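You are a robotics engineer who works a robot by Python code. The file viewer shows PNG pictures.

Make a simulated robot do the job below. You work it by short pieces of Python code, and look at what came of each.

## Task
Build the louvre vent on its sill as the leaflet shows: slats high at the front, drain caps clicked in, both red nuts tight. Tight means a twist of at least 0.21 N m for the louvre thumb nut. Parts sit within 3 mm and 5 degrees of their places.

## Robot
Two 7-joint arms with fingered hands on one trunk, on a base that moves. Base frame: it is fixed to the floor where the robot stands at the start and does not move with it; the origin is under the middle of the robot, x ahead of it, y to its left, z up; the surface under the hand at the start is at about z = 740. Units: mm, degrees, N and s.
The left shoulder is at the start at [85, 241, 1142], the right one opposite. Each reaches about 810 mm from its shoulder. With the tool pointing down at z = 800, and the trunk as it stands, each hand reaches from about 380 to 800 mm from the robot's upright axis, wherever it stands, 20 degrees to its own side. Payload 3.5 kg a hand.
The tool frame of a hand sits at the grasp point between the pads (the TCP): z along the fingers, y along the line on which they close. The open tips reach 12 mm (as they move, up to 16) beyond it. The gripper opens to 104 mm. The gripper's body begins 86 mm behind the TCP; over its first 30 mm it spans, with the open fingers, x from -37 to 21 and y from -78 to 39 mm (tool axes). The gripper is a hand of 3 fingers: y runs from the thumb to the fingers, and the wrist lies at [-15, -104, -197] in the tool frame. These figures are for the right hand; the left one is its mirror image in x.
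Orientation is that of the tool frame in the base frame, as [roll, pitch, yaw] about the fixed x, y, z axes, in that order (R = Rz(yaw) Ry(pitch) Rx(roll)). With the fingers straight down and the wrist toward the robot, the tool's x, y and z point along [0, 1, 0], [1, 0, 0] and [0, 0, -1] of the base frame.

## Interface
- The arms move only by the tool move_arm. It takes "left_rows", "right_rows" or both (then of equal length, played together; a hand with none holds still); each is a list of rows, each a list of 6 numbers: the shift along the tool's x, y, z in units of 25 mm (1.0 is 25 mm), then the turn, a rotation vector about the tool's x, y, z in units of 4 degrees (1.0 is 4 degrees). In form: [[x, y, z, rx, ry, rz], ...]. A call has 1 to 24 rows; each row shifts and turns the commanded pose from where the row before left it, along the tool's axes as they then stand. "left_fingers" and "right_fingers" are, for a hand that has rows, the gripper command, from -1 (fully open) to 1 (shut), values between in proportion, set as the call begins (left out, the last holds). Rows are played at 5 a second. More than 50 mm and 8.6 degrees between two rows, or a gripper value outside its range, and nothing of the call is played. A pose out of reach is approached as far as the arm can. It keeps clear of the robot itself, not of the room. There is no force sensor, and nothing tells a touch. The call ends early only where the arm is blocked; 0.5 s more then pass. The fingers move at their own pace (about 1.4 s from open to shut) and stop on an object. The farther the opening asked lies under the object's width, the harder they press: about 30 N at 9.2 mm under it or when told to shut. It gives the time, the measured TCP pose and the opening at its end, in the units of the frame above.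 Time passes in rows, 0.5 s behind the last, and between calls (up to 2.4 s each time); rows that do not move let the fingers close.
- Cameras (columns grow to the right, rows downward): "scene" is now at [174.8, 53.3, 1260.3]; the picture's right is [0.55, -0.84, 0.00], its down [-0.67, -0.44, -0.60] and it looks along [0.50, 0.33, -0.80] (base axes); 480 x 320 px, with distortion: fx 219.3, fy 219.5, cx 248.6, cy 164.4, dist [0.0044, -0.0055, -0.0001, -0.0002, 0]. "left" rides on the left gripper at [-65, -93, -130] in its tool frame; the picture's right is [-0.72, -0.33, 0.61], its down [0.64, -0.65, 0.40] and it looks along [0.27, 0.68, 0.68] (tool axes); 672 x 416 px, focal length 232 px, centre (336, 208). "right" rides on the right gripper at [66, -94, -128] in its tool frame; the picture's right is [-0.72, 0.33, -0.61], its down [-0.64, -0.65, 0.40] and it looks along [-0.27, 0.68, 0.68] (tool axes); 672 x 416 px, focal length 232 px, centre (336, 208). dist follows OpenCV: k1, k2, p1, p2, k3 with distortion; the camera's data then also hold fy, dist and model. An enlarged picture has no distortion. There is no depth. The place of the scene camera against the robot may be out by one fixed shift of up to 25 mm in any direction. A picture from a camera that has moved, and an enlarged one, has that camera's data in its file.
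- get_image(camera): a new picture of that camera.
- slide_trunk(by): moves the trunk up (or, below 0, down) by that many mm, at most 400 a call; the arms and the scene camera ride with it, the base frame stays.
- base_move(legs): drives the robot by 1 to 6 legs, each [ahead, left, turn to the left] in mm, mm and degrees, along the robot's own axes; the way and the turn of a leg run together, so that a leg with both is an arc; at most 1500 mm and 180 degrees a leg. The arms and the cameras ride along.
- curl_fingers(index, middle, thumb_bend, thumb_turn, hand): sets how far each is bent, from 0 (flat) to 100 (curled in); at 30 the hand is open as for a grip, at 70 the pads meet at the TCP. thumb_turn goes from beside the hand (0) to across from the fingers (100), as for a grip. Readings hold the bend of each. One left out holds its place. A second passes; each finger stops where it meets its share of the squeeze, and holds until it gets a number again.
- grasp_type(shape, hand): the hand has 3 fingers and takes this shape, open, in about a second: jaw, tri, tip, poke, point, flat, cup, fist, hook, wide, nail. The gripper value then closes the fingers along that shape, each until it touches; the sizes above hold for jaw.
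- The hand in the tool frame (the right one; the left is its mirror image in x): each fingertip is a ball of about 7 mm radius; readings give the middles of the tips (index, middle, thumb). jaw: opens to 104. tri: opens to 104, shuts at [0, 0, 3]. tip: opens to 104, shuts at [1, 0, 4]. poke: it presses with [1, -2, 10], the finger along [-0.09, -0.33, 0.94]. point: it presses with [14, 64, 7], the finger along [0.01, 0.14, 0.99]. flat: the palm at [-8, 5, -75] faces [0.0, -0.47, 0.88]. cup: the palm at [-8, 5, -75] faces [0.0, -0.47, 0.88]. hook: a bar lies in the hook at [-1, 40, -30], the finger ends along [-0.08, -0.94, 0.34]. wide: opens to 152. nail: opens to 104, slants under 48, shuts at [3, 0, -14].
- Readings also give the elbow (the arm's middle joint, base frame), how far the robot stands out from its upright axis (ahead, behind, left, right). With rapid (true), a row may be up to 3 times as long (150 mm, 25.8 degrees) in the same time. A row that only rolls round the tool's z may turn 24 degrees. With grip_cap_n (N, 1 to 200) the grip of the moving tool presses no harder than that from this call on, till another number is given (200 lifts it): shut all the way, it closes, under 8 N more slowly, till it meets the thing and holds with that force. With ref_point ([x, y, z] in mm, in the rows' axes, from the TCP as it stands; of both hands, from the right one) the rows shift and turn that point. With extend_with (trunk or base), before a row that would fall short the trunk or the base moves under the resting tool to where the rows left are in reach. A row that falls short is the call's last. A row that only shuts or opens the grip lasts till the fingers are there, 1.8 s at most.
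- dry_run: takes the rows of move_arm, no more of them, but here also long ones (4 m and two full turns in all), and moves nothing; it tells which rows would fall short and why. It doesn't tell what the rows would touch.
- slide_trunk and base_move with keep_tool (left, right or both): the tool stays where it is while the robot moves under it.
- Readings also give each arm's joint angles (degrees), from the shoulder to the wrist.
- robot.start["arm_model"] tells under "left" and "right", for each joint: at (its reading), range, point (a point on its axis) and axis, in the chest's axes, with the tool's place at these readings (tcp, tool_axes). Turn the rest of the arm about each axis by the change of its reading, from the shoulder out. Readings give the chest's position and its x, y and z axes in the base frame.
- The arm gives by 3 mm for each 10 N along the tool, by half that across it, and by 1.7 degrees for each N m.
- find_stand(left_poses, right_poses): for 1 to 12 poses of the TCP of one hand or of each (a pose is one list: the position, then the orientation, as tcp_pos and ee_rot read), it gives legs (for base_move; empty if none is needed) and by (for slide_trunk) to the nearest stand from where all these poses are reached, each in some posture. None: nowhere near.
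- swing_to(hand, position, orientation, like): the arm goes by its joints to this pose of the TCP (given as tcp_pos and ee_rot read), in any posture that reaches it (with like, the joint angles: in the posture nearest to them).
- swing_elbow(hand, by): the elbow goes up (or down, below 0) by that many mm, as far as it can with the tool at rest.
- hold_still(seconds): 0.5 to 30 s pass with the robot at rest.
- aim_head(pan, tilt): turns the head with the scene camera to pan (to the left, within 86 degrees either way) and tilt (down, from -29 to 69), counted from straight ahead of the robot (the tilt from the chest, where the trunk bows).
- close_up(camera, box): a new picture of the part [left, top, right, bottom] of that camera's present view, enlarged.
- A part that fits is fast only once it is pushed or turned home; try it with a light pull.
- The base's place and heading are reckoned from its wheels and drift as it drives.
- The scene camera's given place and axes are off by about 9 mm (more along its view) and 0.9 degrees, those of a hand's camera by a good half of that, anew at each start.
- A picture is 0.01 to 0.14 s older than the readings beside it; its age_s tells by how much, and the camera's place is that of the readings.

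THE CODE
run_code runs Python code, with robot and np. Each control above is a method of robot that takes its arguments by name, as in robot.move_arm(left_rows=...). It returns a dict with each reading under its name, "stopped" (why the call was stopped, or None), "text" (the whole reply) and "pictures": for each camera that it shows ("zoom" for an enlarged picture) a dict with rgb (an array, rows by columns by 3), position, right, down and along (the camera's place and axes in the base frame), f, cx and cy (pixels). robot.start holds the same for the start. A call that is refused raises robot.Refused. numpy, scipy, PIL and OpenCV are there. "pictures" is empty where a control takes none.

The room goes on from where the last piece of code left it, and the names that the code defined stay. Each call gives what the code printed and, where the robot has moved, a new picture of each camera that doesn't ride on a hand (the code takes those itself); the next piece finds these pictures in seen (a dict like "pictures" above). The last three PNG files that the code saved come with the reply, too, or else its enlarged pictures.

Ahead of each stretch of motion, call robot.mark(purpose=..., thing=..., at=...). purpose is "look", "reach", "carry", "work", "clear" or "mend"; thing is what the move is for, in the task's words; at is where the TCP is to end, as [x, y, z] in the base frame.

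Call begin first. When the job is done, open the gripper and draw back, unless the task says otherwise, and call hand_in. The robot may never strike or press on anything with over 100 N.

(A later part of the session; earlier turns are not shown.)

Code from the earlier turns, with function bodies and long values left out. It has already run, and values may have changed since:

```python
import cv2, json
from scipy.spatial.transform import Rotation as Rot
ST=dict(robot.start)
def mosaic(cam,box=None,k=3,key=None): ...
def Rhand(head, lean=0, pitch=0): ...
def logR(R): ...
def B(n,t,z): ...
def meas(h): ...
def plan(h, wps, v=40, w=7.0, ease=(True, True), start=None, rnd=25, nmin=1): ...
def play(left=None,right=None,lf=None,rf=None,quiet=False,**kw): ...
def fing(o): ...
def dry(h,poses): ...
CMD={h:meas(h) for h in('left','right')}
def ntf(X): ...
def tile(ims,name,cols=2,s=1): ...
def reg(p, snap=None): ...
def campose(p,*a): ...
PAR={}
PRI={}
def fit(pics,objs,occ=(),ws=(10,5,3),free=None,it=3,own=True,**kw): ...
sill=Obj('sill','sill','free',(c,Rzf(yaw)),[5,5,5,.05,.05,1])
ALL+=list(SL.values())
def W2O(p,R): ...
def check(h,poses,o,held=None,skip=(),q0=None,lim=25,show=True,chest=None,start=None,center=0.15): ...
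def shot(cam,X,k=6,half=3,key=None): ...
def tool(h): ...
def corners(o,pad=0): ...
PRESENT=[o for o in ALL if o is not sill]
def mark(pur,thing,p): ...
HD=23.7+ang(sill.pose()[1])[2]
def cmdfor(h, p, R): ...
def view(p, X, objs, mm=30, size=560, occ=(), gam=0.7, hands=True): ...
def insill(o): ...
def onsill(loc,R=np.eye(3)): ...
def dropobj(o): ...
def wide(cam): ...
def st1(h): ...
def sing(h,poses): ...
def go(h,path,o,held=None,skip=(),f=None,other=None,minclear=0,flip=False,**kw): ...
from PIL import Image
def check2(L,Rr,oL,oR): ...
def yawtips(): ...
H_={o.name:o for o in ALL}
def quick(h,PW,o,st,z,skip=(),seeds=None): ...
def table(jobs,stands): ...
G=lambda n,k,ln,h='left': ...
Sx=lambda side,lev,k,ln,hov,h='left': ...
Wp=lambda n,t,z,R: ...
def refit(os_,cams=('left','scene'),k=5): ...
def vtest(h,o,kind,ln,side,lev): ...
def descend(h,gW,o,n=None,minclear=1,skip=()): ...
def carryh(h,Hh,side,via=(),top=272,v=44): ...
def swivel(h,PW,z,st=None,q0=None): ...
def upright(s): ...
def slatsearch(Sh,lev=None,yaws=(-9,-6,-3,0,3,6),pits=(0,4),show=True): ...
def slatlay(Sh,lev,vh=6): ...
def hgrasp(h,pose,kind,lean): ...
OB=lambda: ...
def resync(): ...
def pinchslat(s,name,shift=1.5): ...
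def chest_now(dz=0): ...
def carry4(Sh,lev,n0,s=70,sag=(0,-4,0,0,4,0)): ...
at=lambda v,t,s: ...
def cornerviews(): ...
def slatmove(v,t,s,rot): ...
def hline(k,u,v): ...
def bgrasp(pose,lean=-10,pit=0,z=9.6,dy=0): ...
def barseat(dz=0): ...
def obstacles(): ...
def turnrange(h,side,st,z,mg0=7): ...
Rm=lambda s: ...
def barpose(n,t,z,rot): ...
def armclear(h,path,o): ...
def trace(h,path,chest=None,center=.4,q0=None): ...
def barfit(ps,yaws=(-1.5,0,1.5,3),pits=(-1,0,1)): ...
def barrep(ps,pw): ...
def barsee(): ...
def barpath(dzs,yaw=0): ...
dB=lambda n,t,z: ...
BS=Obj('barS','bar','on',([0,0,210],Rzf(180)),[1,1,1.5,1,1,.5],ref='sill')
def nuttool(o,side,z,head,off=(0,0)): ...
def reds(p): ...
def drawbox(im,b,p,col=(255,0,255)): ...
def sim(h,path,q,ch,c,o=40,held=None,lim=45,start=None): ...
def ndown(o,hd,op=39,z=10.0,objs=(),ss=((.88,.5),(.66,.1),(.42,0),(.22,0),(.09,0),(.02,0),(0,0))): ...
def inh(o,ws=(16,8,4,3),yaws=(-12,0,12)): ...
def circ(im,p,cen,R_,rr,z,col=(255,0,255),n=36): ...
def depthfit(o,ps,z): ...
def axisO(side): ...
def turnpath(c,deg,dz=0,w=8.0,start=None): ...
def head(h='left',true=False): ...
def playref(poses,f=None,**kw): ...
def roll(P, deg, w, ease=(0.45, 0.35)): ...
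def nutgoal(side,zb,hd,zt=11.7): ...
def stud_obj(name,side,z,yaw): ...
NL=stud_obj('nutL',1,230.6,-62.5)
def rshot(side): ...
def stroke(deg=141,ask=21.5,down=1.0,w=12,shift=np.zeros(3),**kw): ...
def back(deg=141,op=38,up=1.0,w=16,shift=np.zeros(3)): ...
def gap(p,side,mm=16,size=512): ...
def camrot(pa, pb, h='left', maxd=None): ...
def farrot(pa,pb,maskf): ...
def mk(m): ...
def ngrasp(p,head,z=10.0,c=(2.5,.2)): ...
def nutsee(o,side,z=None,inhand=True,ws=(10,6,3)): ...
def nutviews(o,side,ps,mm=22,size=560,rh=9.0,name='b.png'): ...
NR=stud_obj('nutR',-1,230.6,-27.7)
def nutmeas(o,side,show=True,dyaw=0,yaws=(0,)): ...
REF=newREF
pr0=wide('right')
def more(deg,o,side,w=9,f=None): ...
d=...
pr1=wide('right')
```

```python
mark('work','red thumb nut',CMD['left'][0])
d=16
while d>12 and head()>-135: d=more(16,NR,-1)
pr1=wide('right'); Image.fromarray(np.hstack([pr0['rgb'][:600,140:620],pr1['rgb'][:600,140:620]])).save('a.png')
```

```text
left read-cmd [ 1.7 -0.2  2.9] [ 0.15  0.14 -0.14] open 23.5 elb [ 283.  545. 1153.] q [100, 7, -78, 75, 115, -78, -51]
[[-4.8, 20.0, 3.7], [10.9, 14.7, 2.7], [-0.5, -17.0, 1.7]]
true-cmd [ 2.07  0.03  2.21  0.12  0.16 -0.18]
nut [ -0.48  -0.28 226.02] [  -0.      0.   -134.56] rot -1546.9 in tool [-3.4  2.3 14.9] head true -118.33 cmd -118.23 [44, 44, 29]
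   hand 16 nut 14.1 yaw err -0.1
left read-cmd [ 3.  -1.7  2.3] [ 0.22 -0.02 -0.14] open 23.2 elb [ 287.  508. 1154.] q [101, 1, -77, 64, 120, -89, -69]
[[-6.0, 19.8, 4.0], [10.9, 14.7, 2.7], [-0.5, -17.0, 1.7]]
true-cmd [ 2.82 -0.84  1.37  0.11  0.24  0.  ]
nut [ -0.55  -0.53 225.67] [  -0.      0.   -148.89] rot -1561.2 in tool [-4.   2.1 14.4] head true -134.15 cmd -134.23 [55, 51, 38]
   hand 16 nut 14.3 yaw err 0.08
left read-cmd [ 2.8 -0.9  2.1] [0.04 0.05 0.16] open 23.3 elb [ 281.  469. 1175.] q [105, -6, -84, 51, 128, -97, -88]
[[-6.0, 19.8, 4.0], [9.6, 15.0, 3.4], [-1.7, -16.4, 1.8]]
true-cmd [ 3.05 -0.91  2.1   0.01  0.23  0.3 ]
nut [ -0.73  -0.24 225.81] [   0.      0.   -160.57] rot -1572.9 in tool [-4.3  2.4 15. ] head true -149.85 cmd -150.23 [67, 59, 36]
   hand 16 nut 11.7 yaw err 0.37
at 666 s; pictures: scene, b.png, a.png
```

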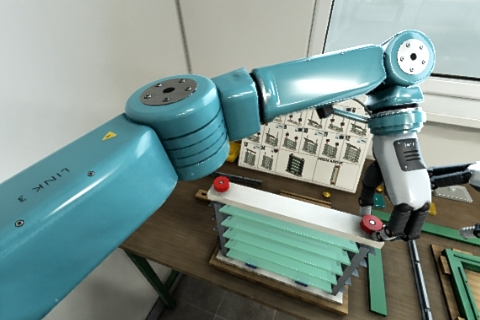

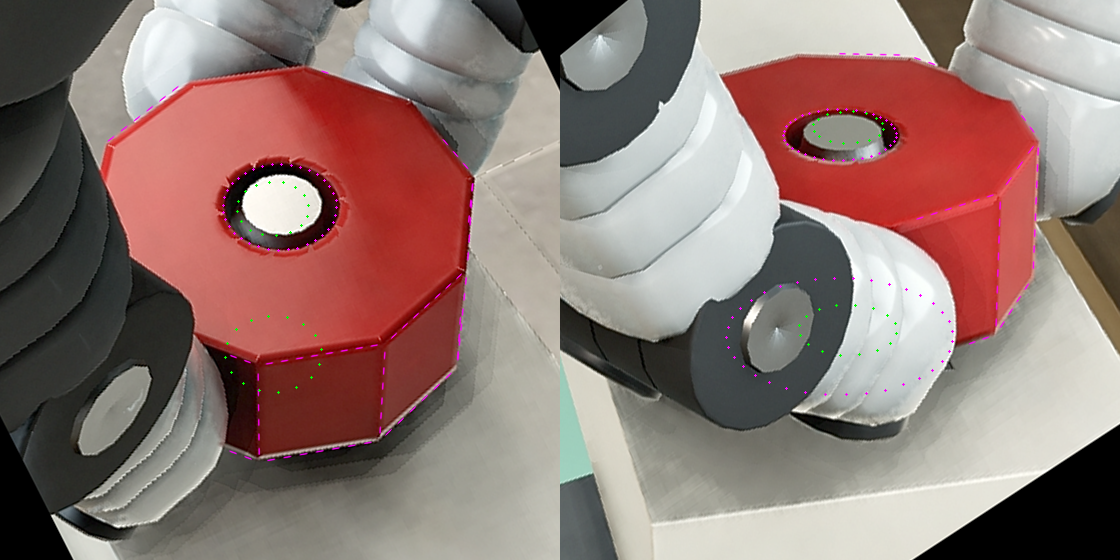

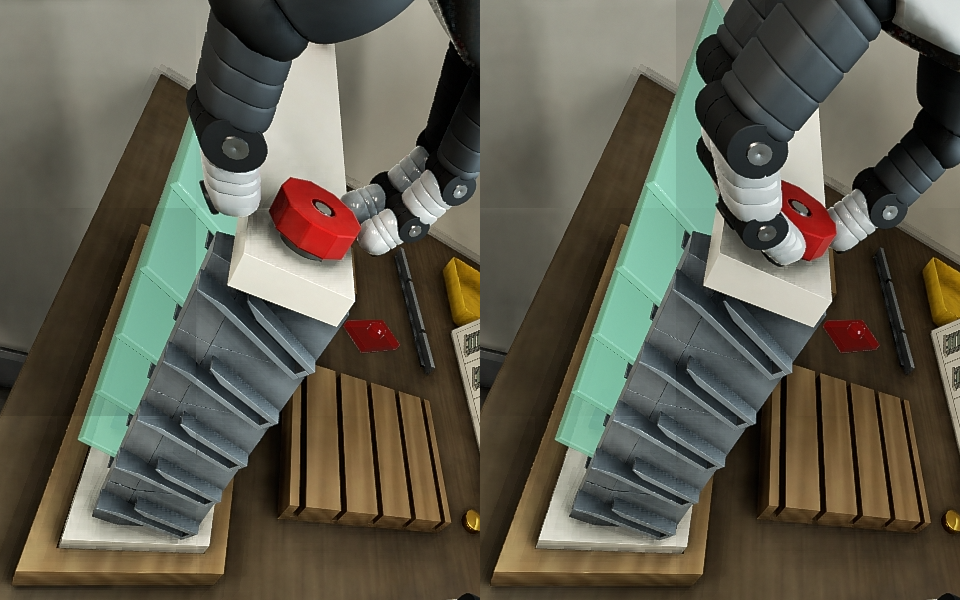

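```python
def spring(o,side,op=41):
    pa=wide('left'); ra=np.degrees(logR(meas('left')[1]@CMD['left'][1].T)); e0=head(true=True)-head(); y0=PAR[o.pn][5]
    playref([CMD['left']]*2,f=fing(op)); st1('left'); print(ST['left_fingertips'])
    pb=wide('left'); print(farrot2(pa,pb),'readings',(np.degrees(logR(meas('left')[1]@CMD['left'][1].T))-ra).round(2))
    ps=nutmeas(o,side,yaws=(-4,0,4)); print('by fit',round(head(true=True)-head()-e0,2),'nut',round(y0-PAR[o.pn][5],1)); return pa,pb
def farrot2(pa,pb):
    ga,gb=[cv2.cvtColor(p['rgb'],cv2.COLOR_RGB2GRAY) for p in(pa,pb)]; o,R=campose(pa); H,W=ga.shape; m=np.zeros((H,W),np.uint8); m[:285]=255; m[:,790:]=255
    P=cv2.goodFeaturesToTrack(ga,600,.005,8,mask=m); Q,s,e=cv2.calcOpticalFlowPyrLK(ga,gb,P,None,winSize=(21,21),maxLevel=3); P=P[s[:,0]==1,0]; Q=Q[s[:,0]==1,0]
    b=lambda U:(lambda X:X/np.linalg.norm(X,axis=1,keepdims=True))(np.c_[(U[:,0]+.5-pa['cx'])/pa['f'],(U[:,1]+.5-pa['cy'])/pa['f'],np.ones(len(U))])
    A,Bq=b(P)@R.T,b(Q)@R.T; nv=B(1,0,0)-B(0,0,0); tv=B(0,1,0)-B(0,0,0); on=ntf(o)
    dt=np.where(A[:,2]<-1e-3,(745-o[2])/np.minimum(A[:,2],-1e-3),4000); onb=(on[0]+dt*(A@nv))>250; dt=np.where(onb,dt,np.where(A[:,2]<-1e-3,-o[2]/np.minimum(A[:,2],-1e-3),4000))
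    d=np.min([dt,np.full(len(A),4000.),np.where(A@nv>1e-3,(880-on[0])/np.maximum(A@nv,1e-3),4000),np.where(A@tv>1e-3,(873-on[1])/np.maximum(A@tv,1e-3),4000)],0); X=A*d[:,None]
    from scipy.optimize import least_squares
    def f(v):
        Y=(X-v[3:])@Rot.from_rotvec(np.radians(v[:3])).as_matrix(); Y/=np.linalg.norm(Y,axis=1,keepdims=True); return np.r_[np.degrees(Y-Bq).ravel(),v[3:]*.004]
    r=least_squares(f,np.zeros(6),loss='cauchy',f_scale=.02); e=np.linalg.norm(r.fun[:-3].reshape(-1,3),axis=1); dT=r.x[3:]+np.cross(np.radians(r.x[:3]),tool('left')[0]-o)
    return 'turn',r.x[:3].round(3),'tcp shift n,t,z',np.round([dT@nv,dT@tv,dT[2]],2),int((e<.06).sum()),len(e)
pa,pb=spring(NR,-1)
```

```text
left read-cmd [ 1.9 -0.9  0.3] [ 0.35 -0.19 -0.64] open 42.1 elb [ 281.  469. 1175.] q [105, -6, -85, 51, 128, -97, -88]
[[-6.0, 27.5, 3.3], [10.5, 28.0, 4.2], [0.0, -29.1, 2.6]]
('turn', array([ 0.38, -0.47, -0.93]), 'tcp shift n,t,z', array([-1.63,  1.22, -0.31]), 325, 589) readings [ 0.32 -0.24 -0.8 ]
true-cmd [ 1.81 -0.3   0.8   0.39 -0.14 -0.63]
nut [ -0.61  -0.2  225.92] [   0.      0.   -160.35] rot -1572.6 in tool [-2.9  2.2 13.5] head true -150.78 cmd -150.23 [111, 110, 110]
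by fit -0.93 nut -0.2
at 667 s; pictures: scene, b.png
```

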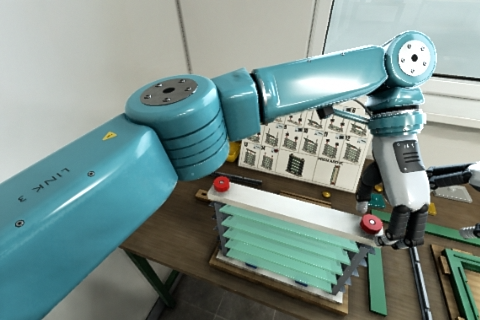

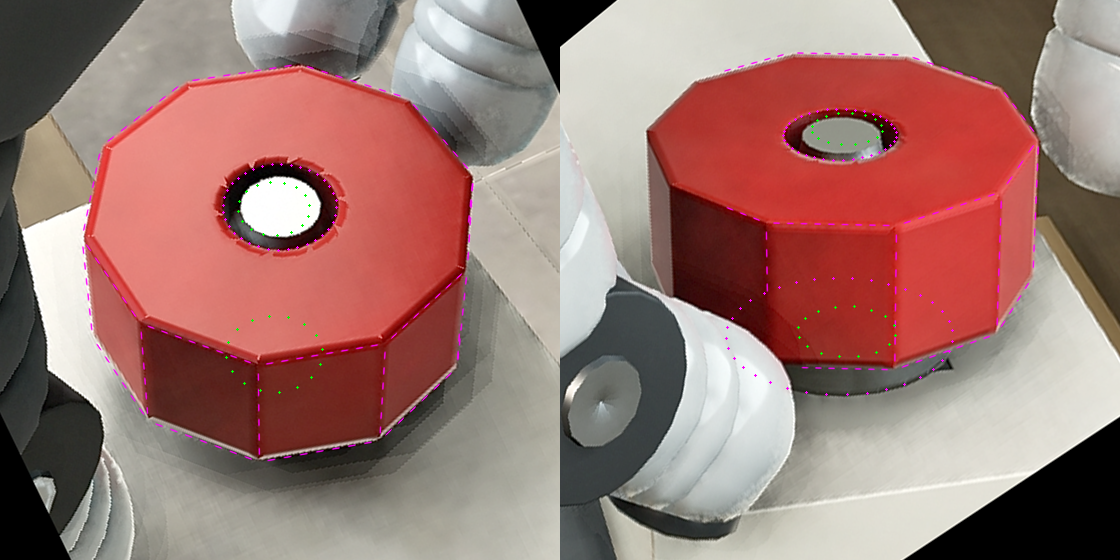

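```python
back(deg=164,op=41,up=1.5); ps=nutmeas(NR,-1,yaws=(0,),show=False); y0=PAR[NR.pn][5]; print('free yaw err',round(head(true=True)-head(),2)); pr0=wide('right')
stroke(deg=22,ask=18.3,down=1.5,w=8); ps=nutmeas(NR,-1,dyaw=-6,yaws=(-8,0,6)); print('nut',round(y0-PAR[NR.pn][5],1),'yaw err',round(head(true=True)-head(),2))
pr1=wide('right'); Image.fromarray(np.hstack([pr0['rgb'][:600,140:620],pr1['rgb'][:600,140:620]])).save('a.png')
```

```text
left read-cmd [ 2.2 -0.   1.6] [ 0.12  0.11 -0.34] open 42.1 elb [ 242.  478. 1288.] q [131, -5, -105, 100, 84, -84, 117]
true-cmd [ 0.71 -0.15  1.28  0.4  -0.04 -0.4 ]
nut [ -0.07   0.42 225.48] [   0.01   -0.   -160.38] rot -1572.7 in tool [-3.7  1.8 16. ] head true 13.45 cmd 13.77 [135]
free yaw err -0.33
left read-cmd [ 1.7 -1.9  3.3] [-0.03 -0.07  0.06] open 22.1 elb [ 263.  523. 1263.] q [124, 4, -100, 107, 73, -79, 99]
[[-5.8, 20.7, 4.2], [10.9, 15.4, 2.9], [-4.4, -18.4, 3.3]]
true-cmd [ 1.35 -0.32  2.32  0.33 -0.14  0.05]
nut [ -0.5   -0.49 226.17] [   0.      0.   -160.64] rot -1572.9 in tool [-4.   1.1 14.8] head true -8.1 cmd -8.23 [74, 73, 50]
nut 0.3 yaw err 0.13
at 673 s; pictures: scene, b.png, a.png
```

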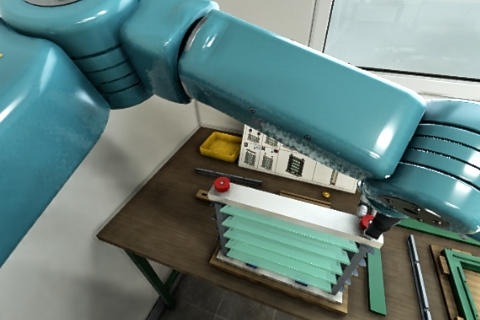

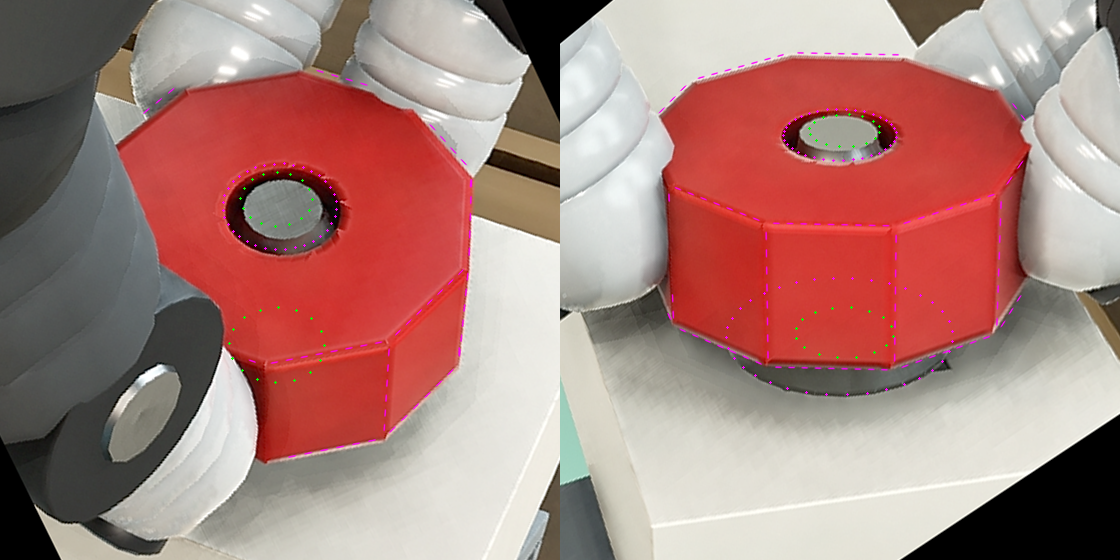

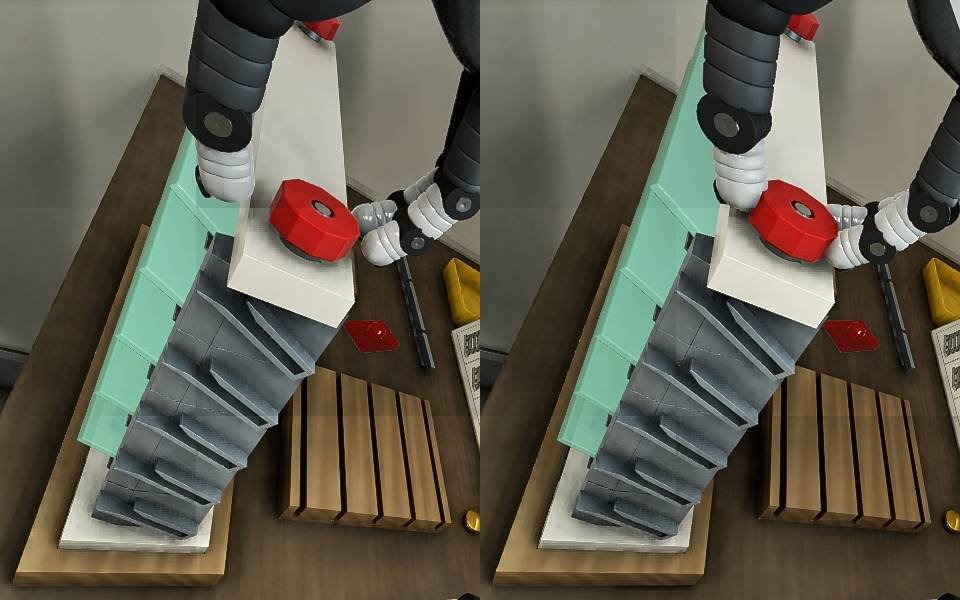

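```python
d=more(7,NR,-1)
mark('clear','red thumb nut',CMD['left'][0]+[0,0,40])
pa,pb=spring(NR,-1,op=42)
```

```text
left read-cmd [ 1.5 -1.8  3.2] [ 0.25 -0.02 -0.14] open 21.9 elb [ 267.  542. 1260.] q [123, 6, -99, 108, 72, -76, 92]
[[-5.8, 20.7, 4.2], [10.9, 15.4, 2.9], [-4.4, -18.4, 3.3]]
true-cmd [ 0.95  0.13  2.51  0.38 -0.19 -0.1 ]
nut [  0.02   0.13 225.43] [   0.      0.   -161.23] rot -1573.5 in tool [-3.8  1.9 15.7] head true -15.25 cmd -15.23 [78, 68, 67]
   hand 7 nut 0.6 yaw err -0.02
left read-cmd [1.6 0.1 2.2] [ 0.26 -0.12 -0.64] open 41.9 elb [ 263.  539. 1261.] q [123, 6, -99, 108, 72, -75, 91]
[[-5.9, 28.1, 3.8], [10.7, 28.3, 3.8], [0.0, -29.6, 2.9]]
('turn', array([-0.01,  0.09, -0.55]), 'tcp shift n,t,z', array([ 0.13, -0.28, -0.59]), 252, 586) readings [ 0.01 -0.1  -0.5 ]
true-cmd [ 1.22 -0.04  1.43  0.35 -0.15 -0.68]
nut [ -0.49  -0.04 225.9 ] [   0.01   -0.   -160.68] rot -1573.0 in tool [-3.9  1.3 14.2] head true -15.84 cmd -15.23 [135, 132, 132]
by fit -0.59 nut -0.5
at 675 s; pictures: scene, b.png
```

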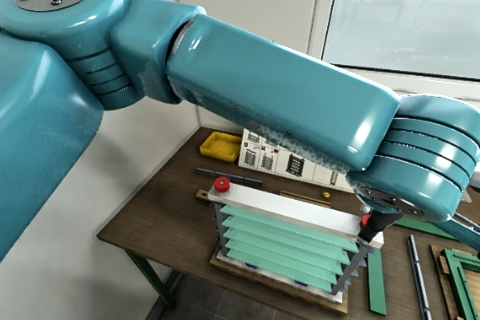

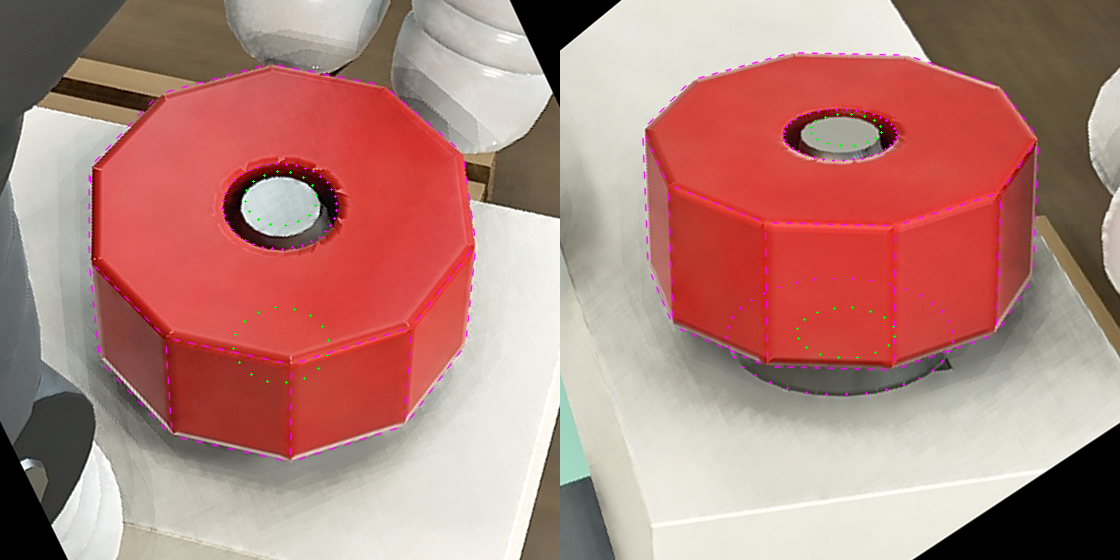

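```python
ALL.append(NR); PRESENT.append(NR); dropobj(NR); PAR[NR.pn][:3]=[-.3,-128,226.0]; PRI[NR.pn]=(PAR[NR.pn].copy(),np.array([.3,.3,.3,.3,.3,2]))
REF=np.array([-3.3,1.5,0]); p0,R0=CMD['left']; print(insill(NL))
gW=nutgoal(1,226.2,21,zt=11.6); g=W2O(*gW); g=(g[0]-[.5,-.4,1.7],g[1]); hov=(g[0]+[0,0,22],g[1])
path=[(p0+[0,0,5],R0),(p0+[0,0,16],R0)]+plan('left',[(p0+dB(0,6,30),R0),(hov[0]+dB(0,-35,9),Rhand(HD+17,0)),hov],v=40,w=6,rnd=18,start=(p0+[0,0,16],R0),ease=(False,True))
for c in (0,.15): q,b=check('left',path+[g],42,lim=40,center=c)
print(dry('left',path+[g])[:30]); check2(path[:5],[CMD['right']],42,63)
q=trace('left',path[::2]+[g]+roll(g,45,15),center=.1)
```

```text
(array([ -0. , 128. , 226.2]), array([-0.  , -0.  , 63.55]))
left 11 rows; ikerr 0.2; margin 10 (j4 row 10); q [129, 45, -107, 134, 71, -90, 109] elb [194, 726, 1253]; nutR -1(finger,0), nutL -1(finger,10), barS 2(finger,10), postR 10(finger,0), postL 12(finger,10), S5 13(thumb,10), L5 19(finger,10), R5 20(finger,0), L5_rib 30(finger,10), R5_rib 31(finger,0)
left 11 rows; ikerr 0.0; margin 10 (j4 row 10); q [116, 46, -94, 134, 68, -99, 106] elb [206, 732, 1209]; nutR -1(finger,0), nutL -1(finger,10), barS 2(finger,10), postR 10(finger,0), postL 12(finger,10), S5 13(thumb,10), L5 19(finger,10), R5 20(finger,0), L5_rib 30(finger,10), R5_rib 31(finger,0)
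every row is in reach
left fin
between arms [58, 58, 86, 124, 160]
[ 346.  222. 1013.] 0.0 [121, 7, -97, 109, 71, -78, 91] elb [ 267.  541. 1253.] wr [ 249.  265. 1211.] sh [ -17.  536. 1148.]
[ 346.  250. 1039.] 0.0 [122, 12, -94, 112, 73, -82, 91] elb [ 263.  566. 1261.] wr [ 247.  287. 1236.] sh [ -17.  536. 1148.]
[ 347.  323. 1039.] 0.0 [123, 22, -94, 121, 74, -88, 99] elb [ 252.  620. 1259.] wr [ 243.  341. 1237.] sh [ -17.  536. 1148.]
[ 348.  397. 1040.] 0.0 [124, 33, -95, 128, 75, -93, 104] elb [ 232.  673. 1253.] wr [ 242.  394. 1237.] sh [ -17.  536. 1148.]
[ 348.  462. 1035.] 0.0 [123, 44, -96, 132, 74, -97, 105] elb [ 205.  720. 1239.] wr [ 244.  443. 1232.] sh [ -17.  536. 1148.]
[ 348.  477. 1009.] 0.0 [119, 46, -97, 134, 69, -97, 106] elb [ 203.  731. 1220.] wr [ 245.  455. 1207.] sh [ -17.  536. 1148.]
[ 348.  477. 1009.] 0.0 [118, 49, -95, 135, 67, -95, 100] elb [ 197.  740. 1212.] wr [ 244.  464. 1207.] sh [ -17.  536. 1148.]
[ 349.  477. 1009.] 0.0 [115, 54, -93, 136, 66, -87, 87] elb [ 181.  759. 1200.] wr [ 244.  487. 1207.] sh [ -17.  536. 1148.]
[ 350.  478. 1009.] 0.0 [112, 58, -90, 135, 67, -80, 72] elb [ 165.  775. 1188.] wr [ 249.  508. 1207.] sh [ -17.  536. 1148.]
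[ 350.  478. 1009.] 0.0 [109, 62, -87, 134, 71, -73, 56] elb [ 151.  786. 1177.] wr [ 258.  528. 1207.] sh [ -17.  536. 1148.]
[ 351.  478. 1009.] 0.0 [107, 63, -85, 133, 73, -71, 50] elb [ 148.  788. 1171.] wr [ 262.  535. 1207.] sh [ -17.  536. 1148.]
at 675 s; pictures: scene
```

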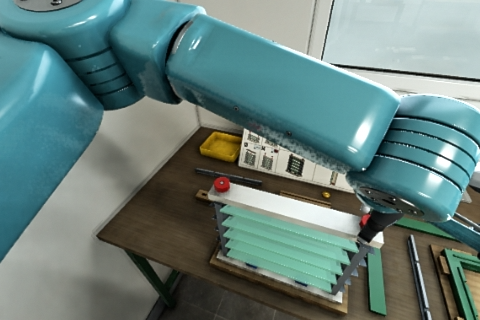

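```python
mark('reach','red thumb nut',g[0])
r=go('left',path,42,skip=('nutR','nutL','postR','postL'),minclear=1)
ALL.remove(NL); PRESENT.remove(NL)
ps=nutmeas(NL,1,yaws=(-4,0,4),show=False)
g=cmdfor('left',*nutgoal(1,226.2,21,zt=11.6)); p=CMD['left'][0]; print((g[0]-p).round(2))
r=go('left',[(np.r_[g[0][:2]+(p-g[0])[:2]*s2,g[0][2]+(p-g[0])[2]*s],g[1]) for s,s2 in((.78,.2),(.42,0),(.1,0),(0,0))],42,skip=('postL',),minclear=.5)
ps=nutmeas(NL,1,yaws=(-4,0,4)); print('free yaw err',round(head(true=True)-head(),2))
```

```text
left 10 rows; ikerr 0.0; margin 11 (j4 row 9); q [118, 46, -91, 133, 71, -101, 104] elb [204, 731, 1217]; barS 5(finger,0), S5 14(thumb,0), R5 20(finger,0)
left read-cmd [ 4.9 -1.7  2.3] [ 0.28 -0.01 -0.49] open 41.9 elb [ 191.  723. 1264.] q [131, 44, -105, 132, 75, -91, 106]
true-cmd [ 3.56 -0.49  2.68  0.49 -0.13 -0.55]
nut [ -0.78  -0.36 226.67] [-0.    0.   64.89] rot -1312.6 in tool [-1.4 -1.8 37.8] head true 20.45 cmd 20.92 [91, 89, 89]
[ -3.06   0.09 -22.98]
left 4 rows; ikerr 0.0; margin 10 (j4 row 3); q [114, 47, -92, 134, 67, -100, 106] elb [206, 734, 1203]; barS 1(finger,3), S5 12(thumb,3), L5 17(finger,3)
left read-cmd [ 3.8 -0.3  3. ] [ 0.28  0.09 -0.34] open 41.9 elb [ 192.  724. 1249.] q [128, 45, -107, 134, 72, -90, 108]
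true-cmd [ 3.36  0.22  3.13  0.39 -0.19 -0.45]
nut [ -0.57  -0.09 226.58] [-0.01  0.   64.01] rot -1313.5 in tool [-3.8  0.6 15.4] head true 21.09 cmd 21.47 [114, 112, 112]
free yaw err -0.38
at 679 s; pictures: scene, b.png
```

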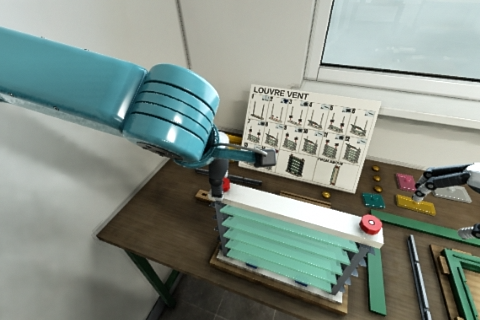

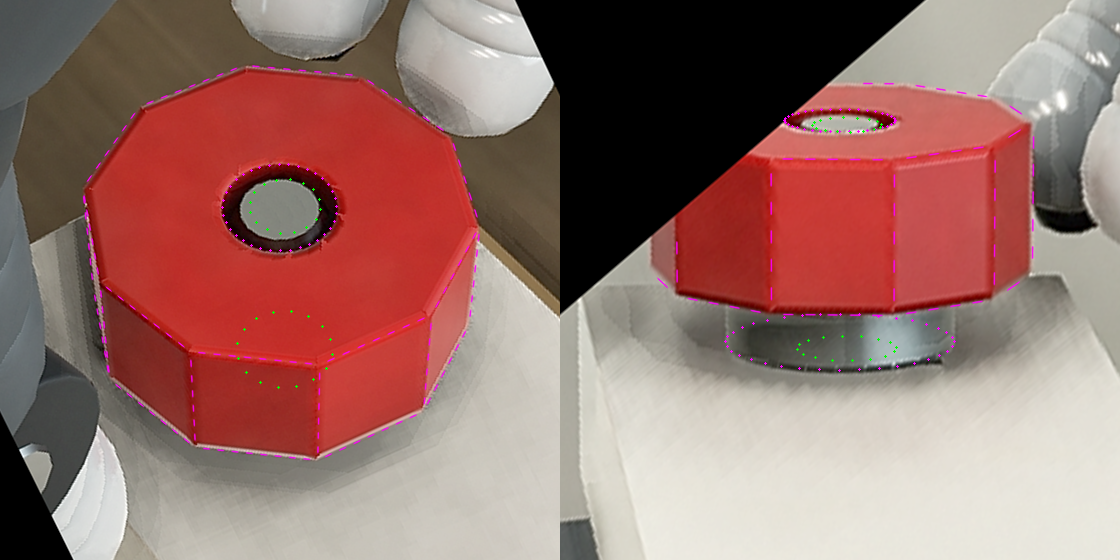

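```python
mark('work','red thumb nut',CMD['left'][0]); y0=PAR[NL.pn][5]; pr0=wide('right')
stroke(deg=22,ask=18.3,down=1.3,w=8,shift=CMD['left'][1]@np.array([-.3,-.7,0])); ps=nutmeas(NL,1,dyaw=-8,yaws=(-10,-3,3,8)); print('nut',round(y0-PAR[NL.pn][5],1),'yaw err',round(head(true=True)-head(),2))
pr1=wide('right'); Image.fromarray(np.hstack([pr0['rgb'][:600,140:620],pr1['rgb'][:600,140:620]])).save('a.png')
```

```text
left read-cmd [4.5 0.7 3.7] [ 0.72 -0.14  0.16] open 23.1 elb [ 167.  760. 1236.] q [129, 54, -107, 136, 69, -77, 85]
[[-6.0, 20.4, 4.1], [10.1, 15.0, 1.5], [-5.1, -17.9, 3.6]]
true-cmd [ 2.71  1.9   3.68  0.83 -0.31  0.08]
nut [ -0.68   0.19 226.56] [-0.   -0.   64.86] rot -1312.6 in tool [-5.2  1.1 14.6] head true -0.37 cmd -0.53 [67, 65, 63, 42]
nut -0.8 yaw err 0.16
at 681 s; pictures: scene, b.png, a.png
```

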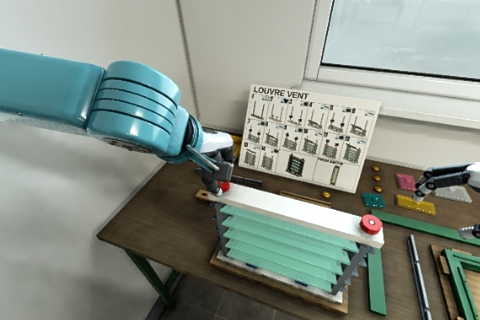

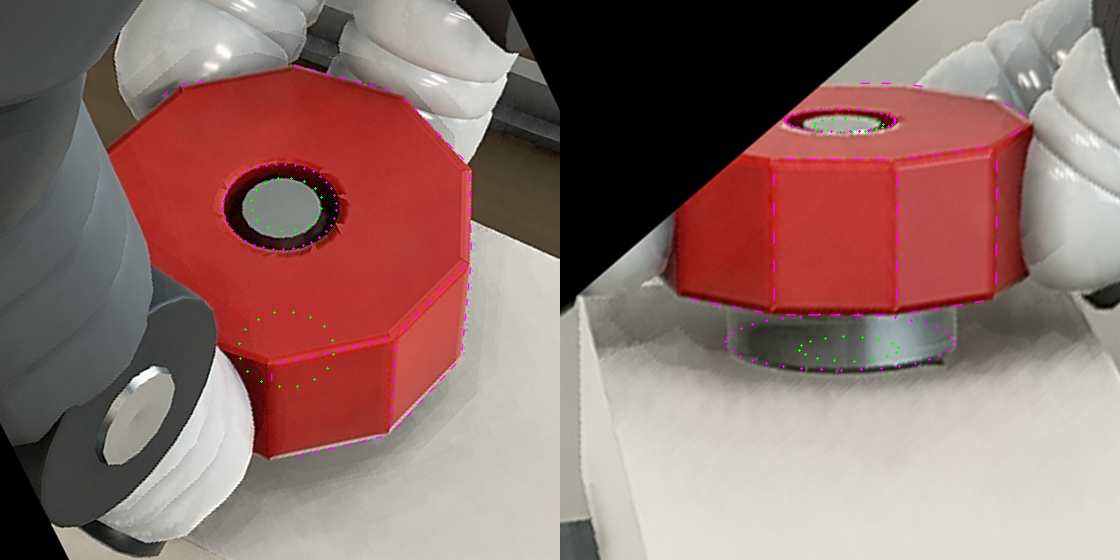

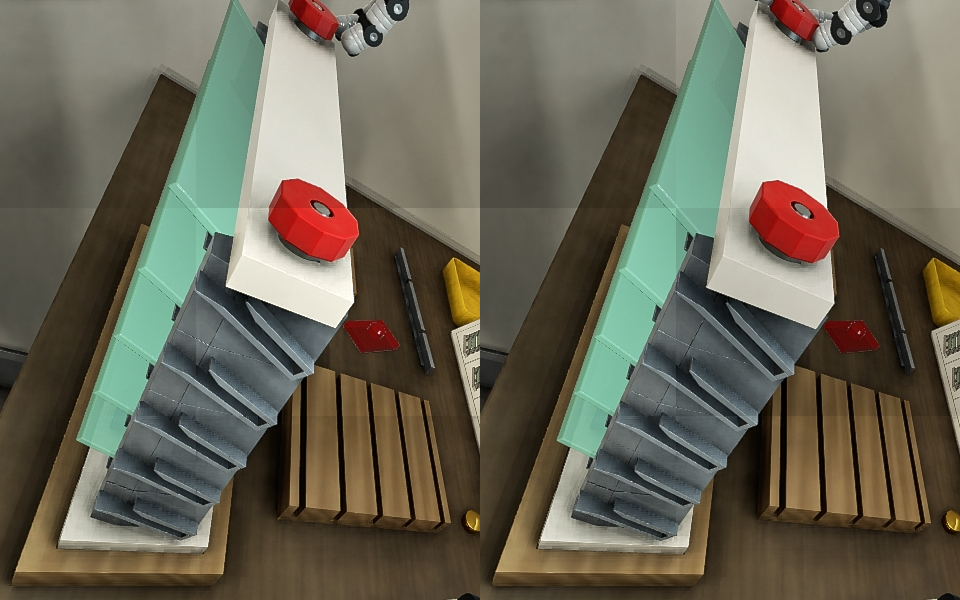

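```python
mark('clear','red thumb nut',CMD['left'][0]+[0,0,40])
pa,pb=spring(NL,1,op=46)
```

```text
left read-cmd [4.9 0.3 2.1] [ 0.55  0.   -0.54] open 45.8 elb [ 163.  759. 1235.] q [129, 54, -108, 136, 69, -76, 84]
[[-5.7, 29.7, 3.8], [11.6, 29.9, 4.6], [0.5, -30.6, 2.9]]
('turn', array([-0.13,  0.1 , -0.57]), 'tcp shift n,t,z', array([ 0.26, -1.19, -0.59]), 379, 590) readings [-0.17  0.14 -0.7 ]
true-cmd [ 3.45  1.19  2.53  0.69 -0.24 -0.52]
nut [ -0.56   0.12 226.47] [-0.    0.   64.16] rot -1313.3 in tool [-4.3  0.9 13.6] head true -0.98 cmd -0.53 [113, 111, 108]
by fit -0.61 nut 0.7
at 683 s; pictures: scene, b.png
```

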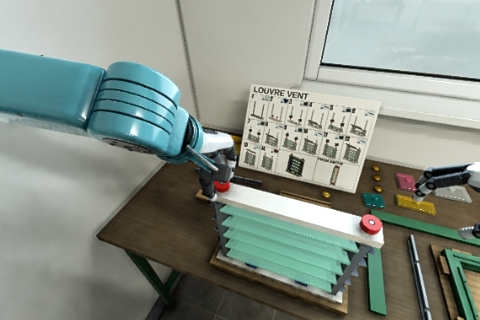

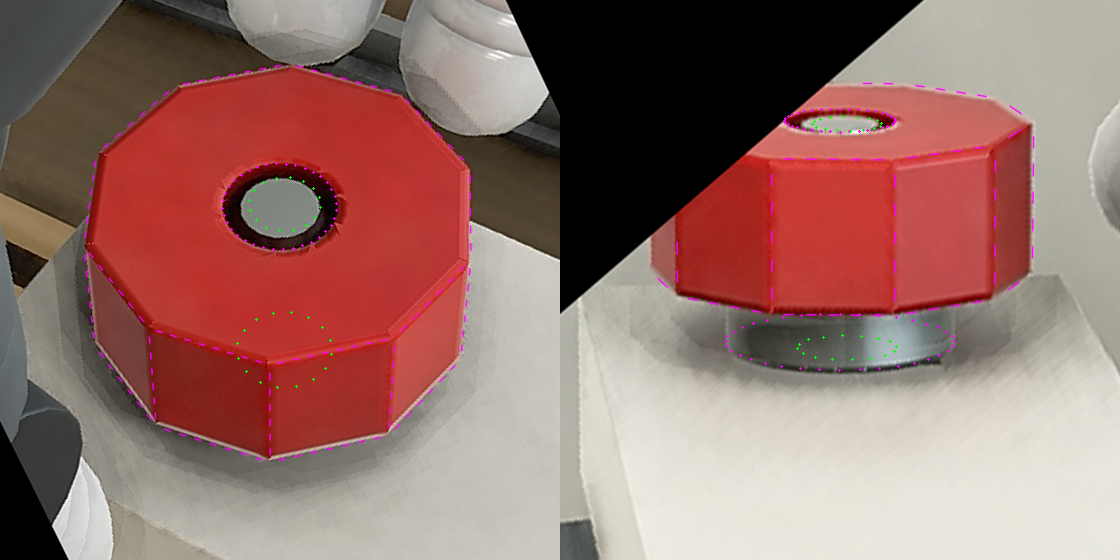

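```python
ALL.append(NL); PRESENT.append(NL); dropobj(NL); PAR[NL.pn][:3]=[-.4,128,226.4]; PRI[NL.pn]=(PAR[NL.pn].copy(),np.array([.3,.3,.3,.3,.3,2]))
p0,R0=CMD['left']; st=(p0+[0,0,17],R0)
pathL=[(p0+[0,0,5],R0),st]+plan('left',[(p0+dB(6,4,36),R0),Wp(440,620,1075,Rhand(HD-25,0))],v=36,w=6,rnd=18,start=st,ease=(False,True))
for c in (0,.15,.4): q,b=check('left',pathL,70,lim=70,center=c,skip=('nutL','postL','barS','S5','L5','L5_rib','S4','L4','L4_rib'))
print(dry('left',pathL)[:30],len(pathL),sing('left',pathL))
pr_,Rr_=CMD['right']; pathR=plan('right',[(pr_+dB(-20,-110,70),Rr_)],v=24,w=6); q,b=check('right',pathR,104,lim=90,center=.15); print(dry('right',pathR)[:30],len(pathR),sing('right',pathR))
```

```text
left 9 rows; ikerr 0.0; margin 8 (j4 row 0); q [129, 68, -104, 100, 99, -65, 7] elb [108, 804, 1210]; wall 15(forearm,6)
left 9 rows; ikerr 0.0; margin 8 (j4 row 0); q [105, 68, -72, 100, 91, -75, 8] elb [122, 803, 1168]; wall 15(forearm,6)
left 9 rows; ikerr 0.0; margin 8 (j4 row 0); q [96, 67, -61, 100, 88, -78, 8] elb [129, 801, 1153]; wall 17(forearm,6)
every row is in reach
left fin 9 [432, 434, 432, 422, 414, 411, 411, 415, 417]
right 8 rows; ikerr 0.0; margin 33 (j4 row 0); q [63, 66, -24, 102, 106, -78, -27] elb [98, -217, 1089]; barS 80(finger,0), nutR 86(finger,0), R5 88(finger,0), R5_rib 89(finger,0)
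every row is in reach
right fi 8 [421, 413, 404, 395, 388, 381, 377, 375]
at 683 s; pictures: scene
```

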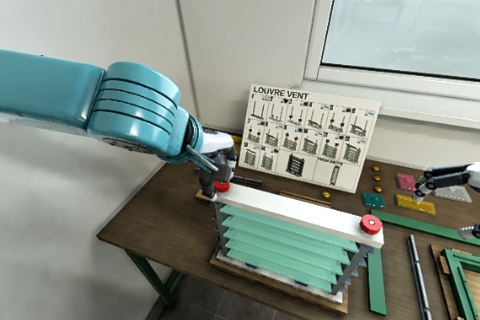

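```python
pathL=[(p0+[0,0,5],R0),st]+plan('left',[(p0+dB(3,1,40),R0),Wp(385,495,1125,Rhand(HD+3,0))],v=30,w=6,rnd=18,start=st,ease=(False,True))
for c in (0,.15,.4): q,b=check('left',pathL,70,lim=70,center=c,skip=('nutL','postL','barS','S5','L5','L5_rib','S4','L4','L4_rib'))
print(dry('left',pathL)[:30],len(pathL),sing('left',pathL))
```

```text
left 7 rows; ikerr 0.2; margin 8 (j4 row 0); q [139, 52, -101, 119, 86, -83, 69] elb [150, 754, 1275]; wall 57(forearm,0)
left 7 rows; ikerr 0.0; margin 8 (j4 row 0); q [123, 52, -81, 119, 80, -94, 68] elb [175, 754, 1232]; wall 54(forearm,1)
left 7 rows; ikerr 0.0; margin 8 (j4 row 0); q [119, 52, -76, 119, 79, -97, 68] elb [181, 752, 1222]; wall 53(forearm,0)
every row is in reach
left fin 7 [432, 434, 440, 448, 458, 469, 474]
at 683 s; pictures: scene
```

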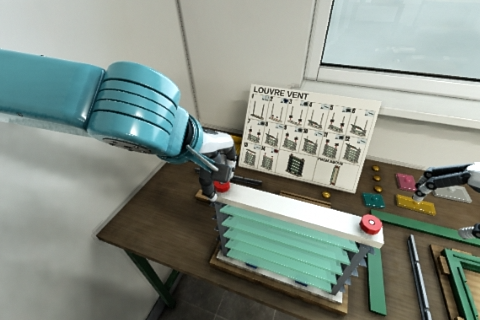

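```python
prA=wide('right')
mark('clear','louvre vent',pathL[-1][0])
play(left=pathL,right=pathR,lf=fing(80),rf=fing(90),quiet=True); st1('left'); st1('right')
pl=wide('left'); pr=wide('right'); psn=reg(mosaic('scene',[190,160,400,310],5))
fit([pl,pr,psn,prA],[sill,BS,H_['cblock']]+[x for x in ALL if x.geo in('holder',)],ALL,ws=(10,6,3),free=[p['d'] for p in (pl,pr,psn,prA)],seg=30)
Image.fromarray(psn['rgb']).save('a.png'); Image.fromarray(pl['rgb']).save('b.png'); Image.fromarray(pr['rgb']).save('c.png')
```

```text
left read-cmd [ 4.3 -1.8  2. ] [ 0.49  0.13 -0.87] open 79.3 elb [ 154.  748. 1276.] q [139, 51, -100, 118, 86, -84, 68]
right read-cmd [ 0.3 -0.1 -2.6] [-0.15  0.33 -0.21] open 89.4 elb [ 107. -210. 1069.] q [59, 61, -16, 103, 102, -83, -25]
at 685 s; pictures: scene, a.png, b.png, c.png
```

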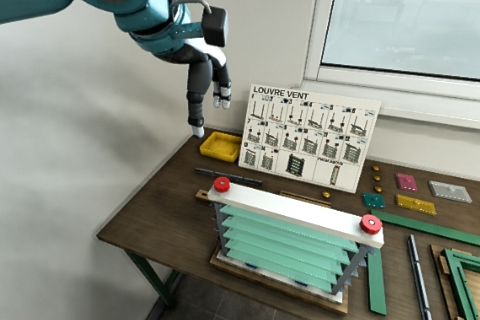

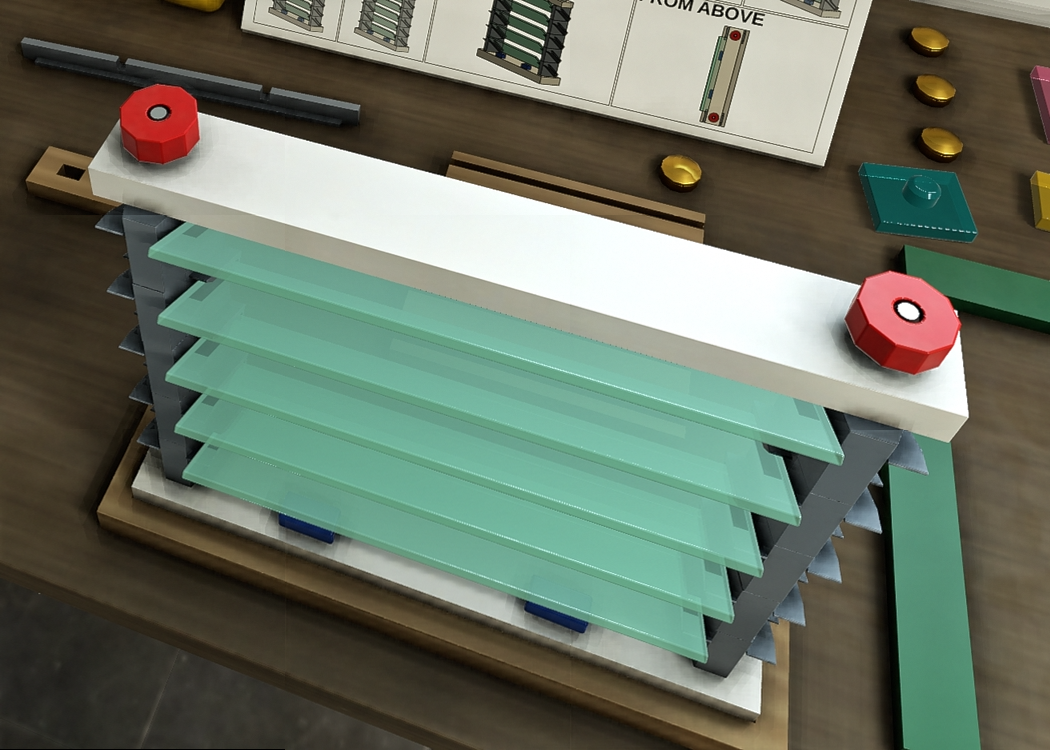

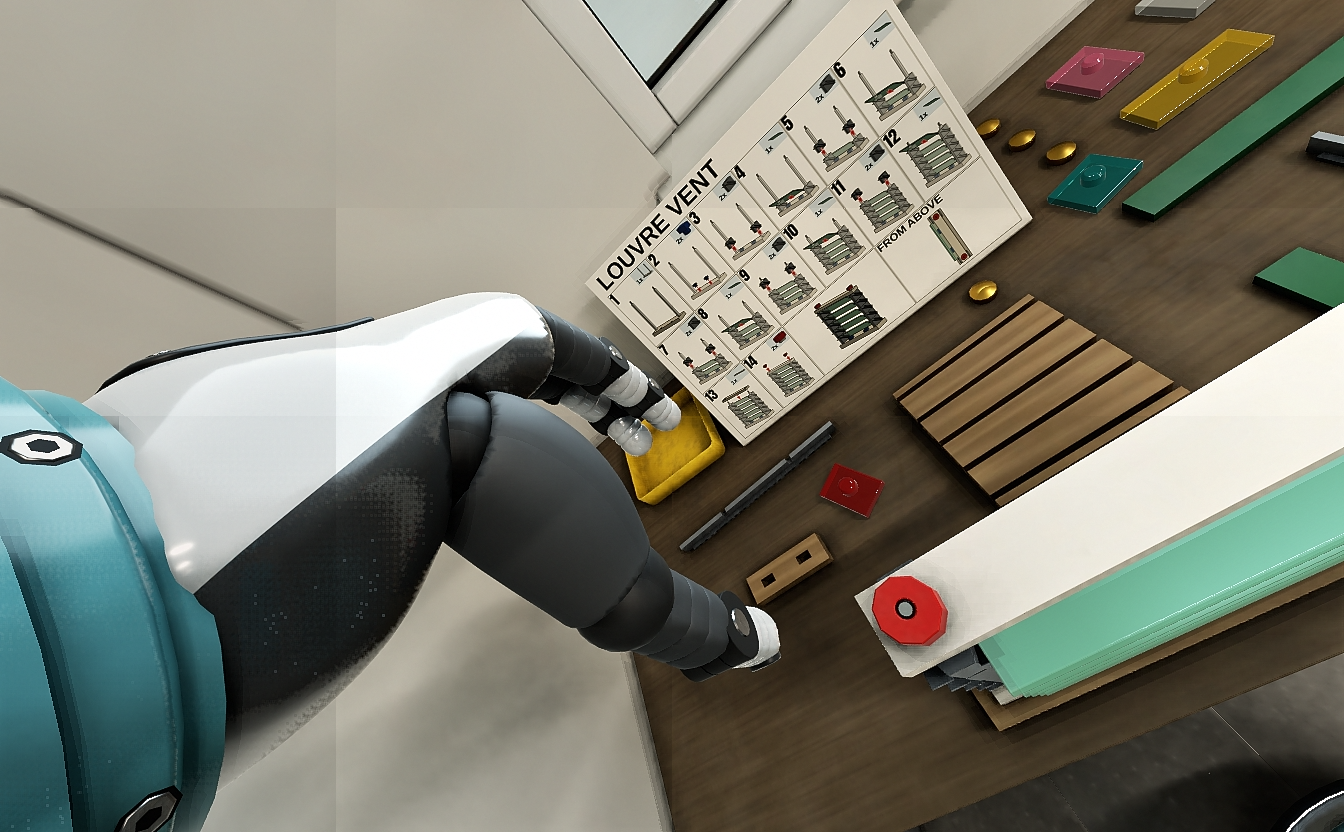

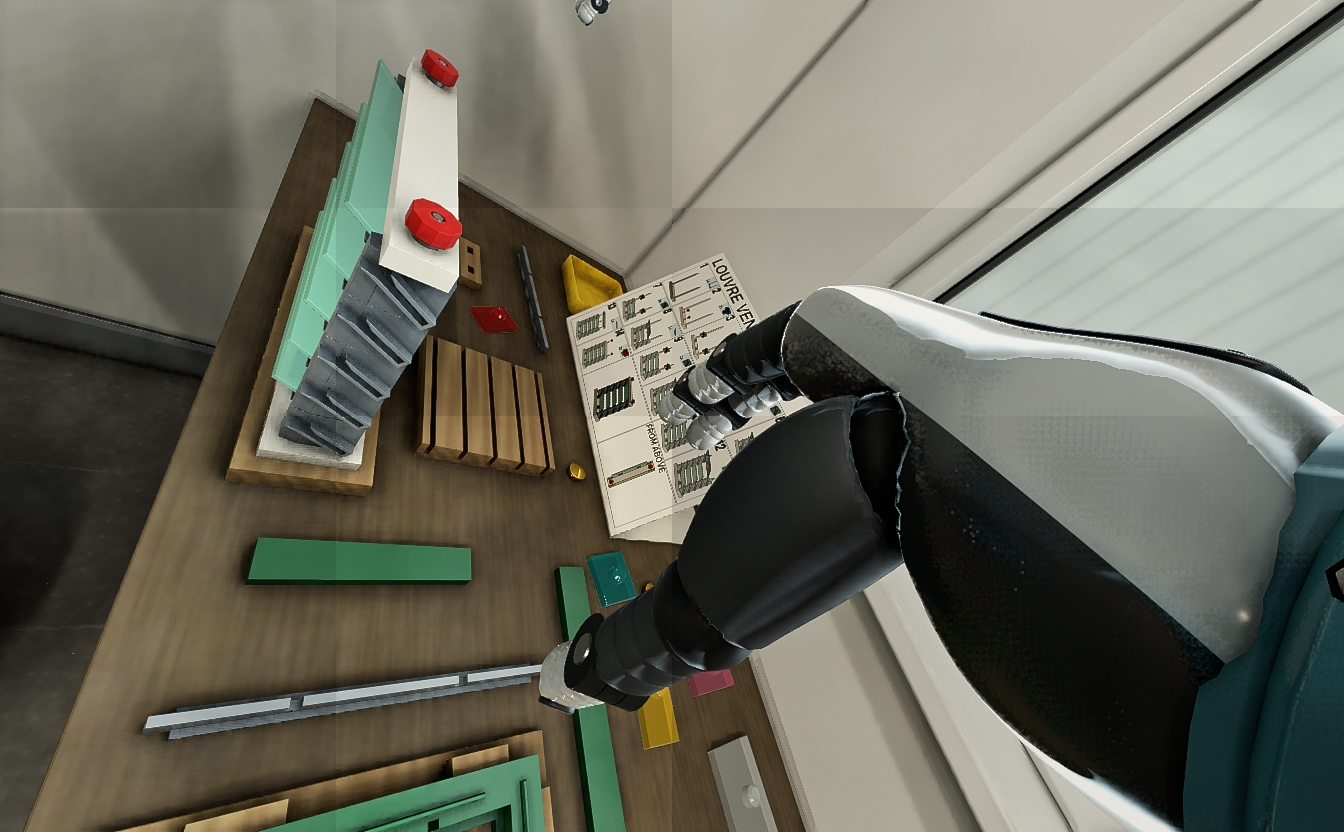

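```python
SL=[o for o in ALL if o.geo=='slat']; CP=[o for o in ALL if o.geo=='cap']; HO=[o for o in ALL if o.geo=='holder']
pS=shot('scene',np.vstack([corners(o) for o in SL+CP+[BS]]),6,8); pR=shot('right',np.vstack([corners(o) for o in SL+HO+[BS]]),4,8)
for o in SL:
    old=PAR[o.pn].copy(); dropobj(o); PRI[o.pn]=(old.copy(),np.array([2,2,2,1.,2,1.])); fit([pS,pR,pl,prA],[o],ALL,ws=(6,3),free=[o.pn],seg=20); print(o.name,'was',old[:3].round(1),'now',PAR[o.pn].round(1))
print([(o.name,insill(o)[0].round(1).tolist()) for o in CP+HO+[BS,NL,NR]])
tile([view(pS,onsill([-10,0,115])[0],SL+CP+[BS,sill,NL,NR],190,900,occ=ALL)],'a.png',1)
tile([view(pS,o.pose()[0],[o,sill],26,480,occ=ALL) for o in CP]+[view(pR,onsill([0,-128,115])[0],SL+HO+[BS],140,480,occ=ALL)],'b.png',3)
```

```text
S1 was [19.4 -0.5  7. ] now [19.9 -0.5  7.   0.1 -0.5 -0. ]
S2 was [19.7  0.  49.2] now [19.9 -0.2 49.2 -0.  -0.7  0.1]
S3 was [19.7  0.  91.2] now [20.4  0.4 91.4  0.  -1.1  0.1]
S4 was [ 19.7   0.  133.2] now [ 19.7  -0.3 133.1  -0.2  -0.6   0.2]
S5 was [ 19.7   0.  175.2] now [ 19.3  -0.3 174.9   0.1  -0.2   0.1]
[('cap1', [-22.0, 60.0, 0.4]), ('cap2', [-22.2, -60.1, 2.0]), ('R1', [-0.0, -128.0, -0.0]), ('L1', [-0.0, 128.0, 0.0]), ('L2', [-0.0, 128.0, 42.0]), ('R2', [0.0, -128.0, 42.0]), ('R3', [-0.0, -128.0, 84.0]), ('L3', [-0.0, 128.0, 84.0]), ('L4', [-0.0, 128.0, 126.0]), ('R4', [-0.0, -128.0, 126.0]), ('L5', [-0.0, 128.0, 168.0]), ('R5', [-0.0, -128.0, 168.0]), ('barS', [0.0, -0.3, 210.4]), ('nutL', [-0.4, 128.0, 226.4]), ('nutR', [-0.3, -128.0, 226.0])]
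at 685 s; pictures: a.png, b.png
```

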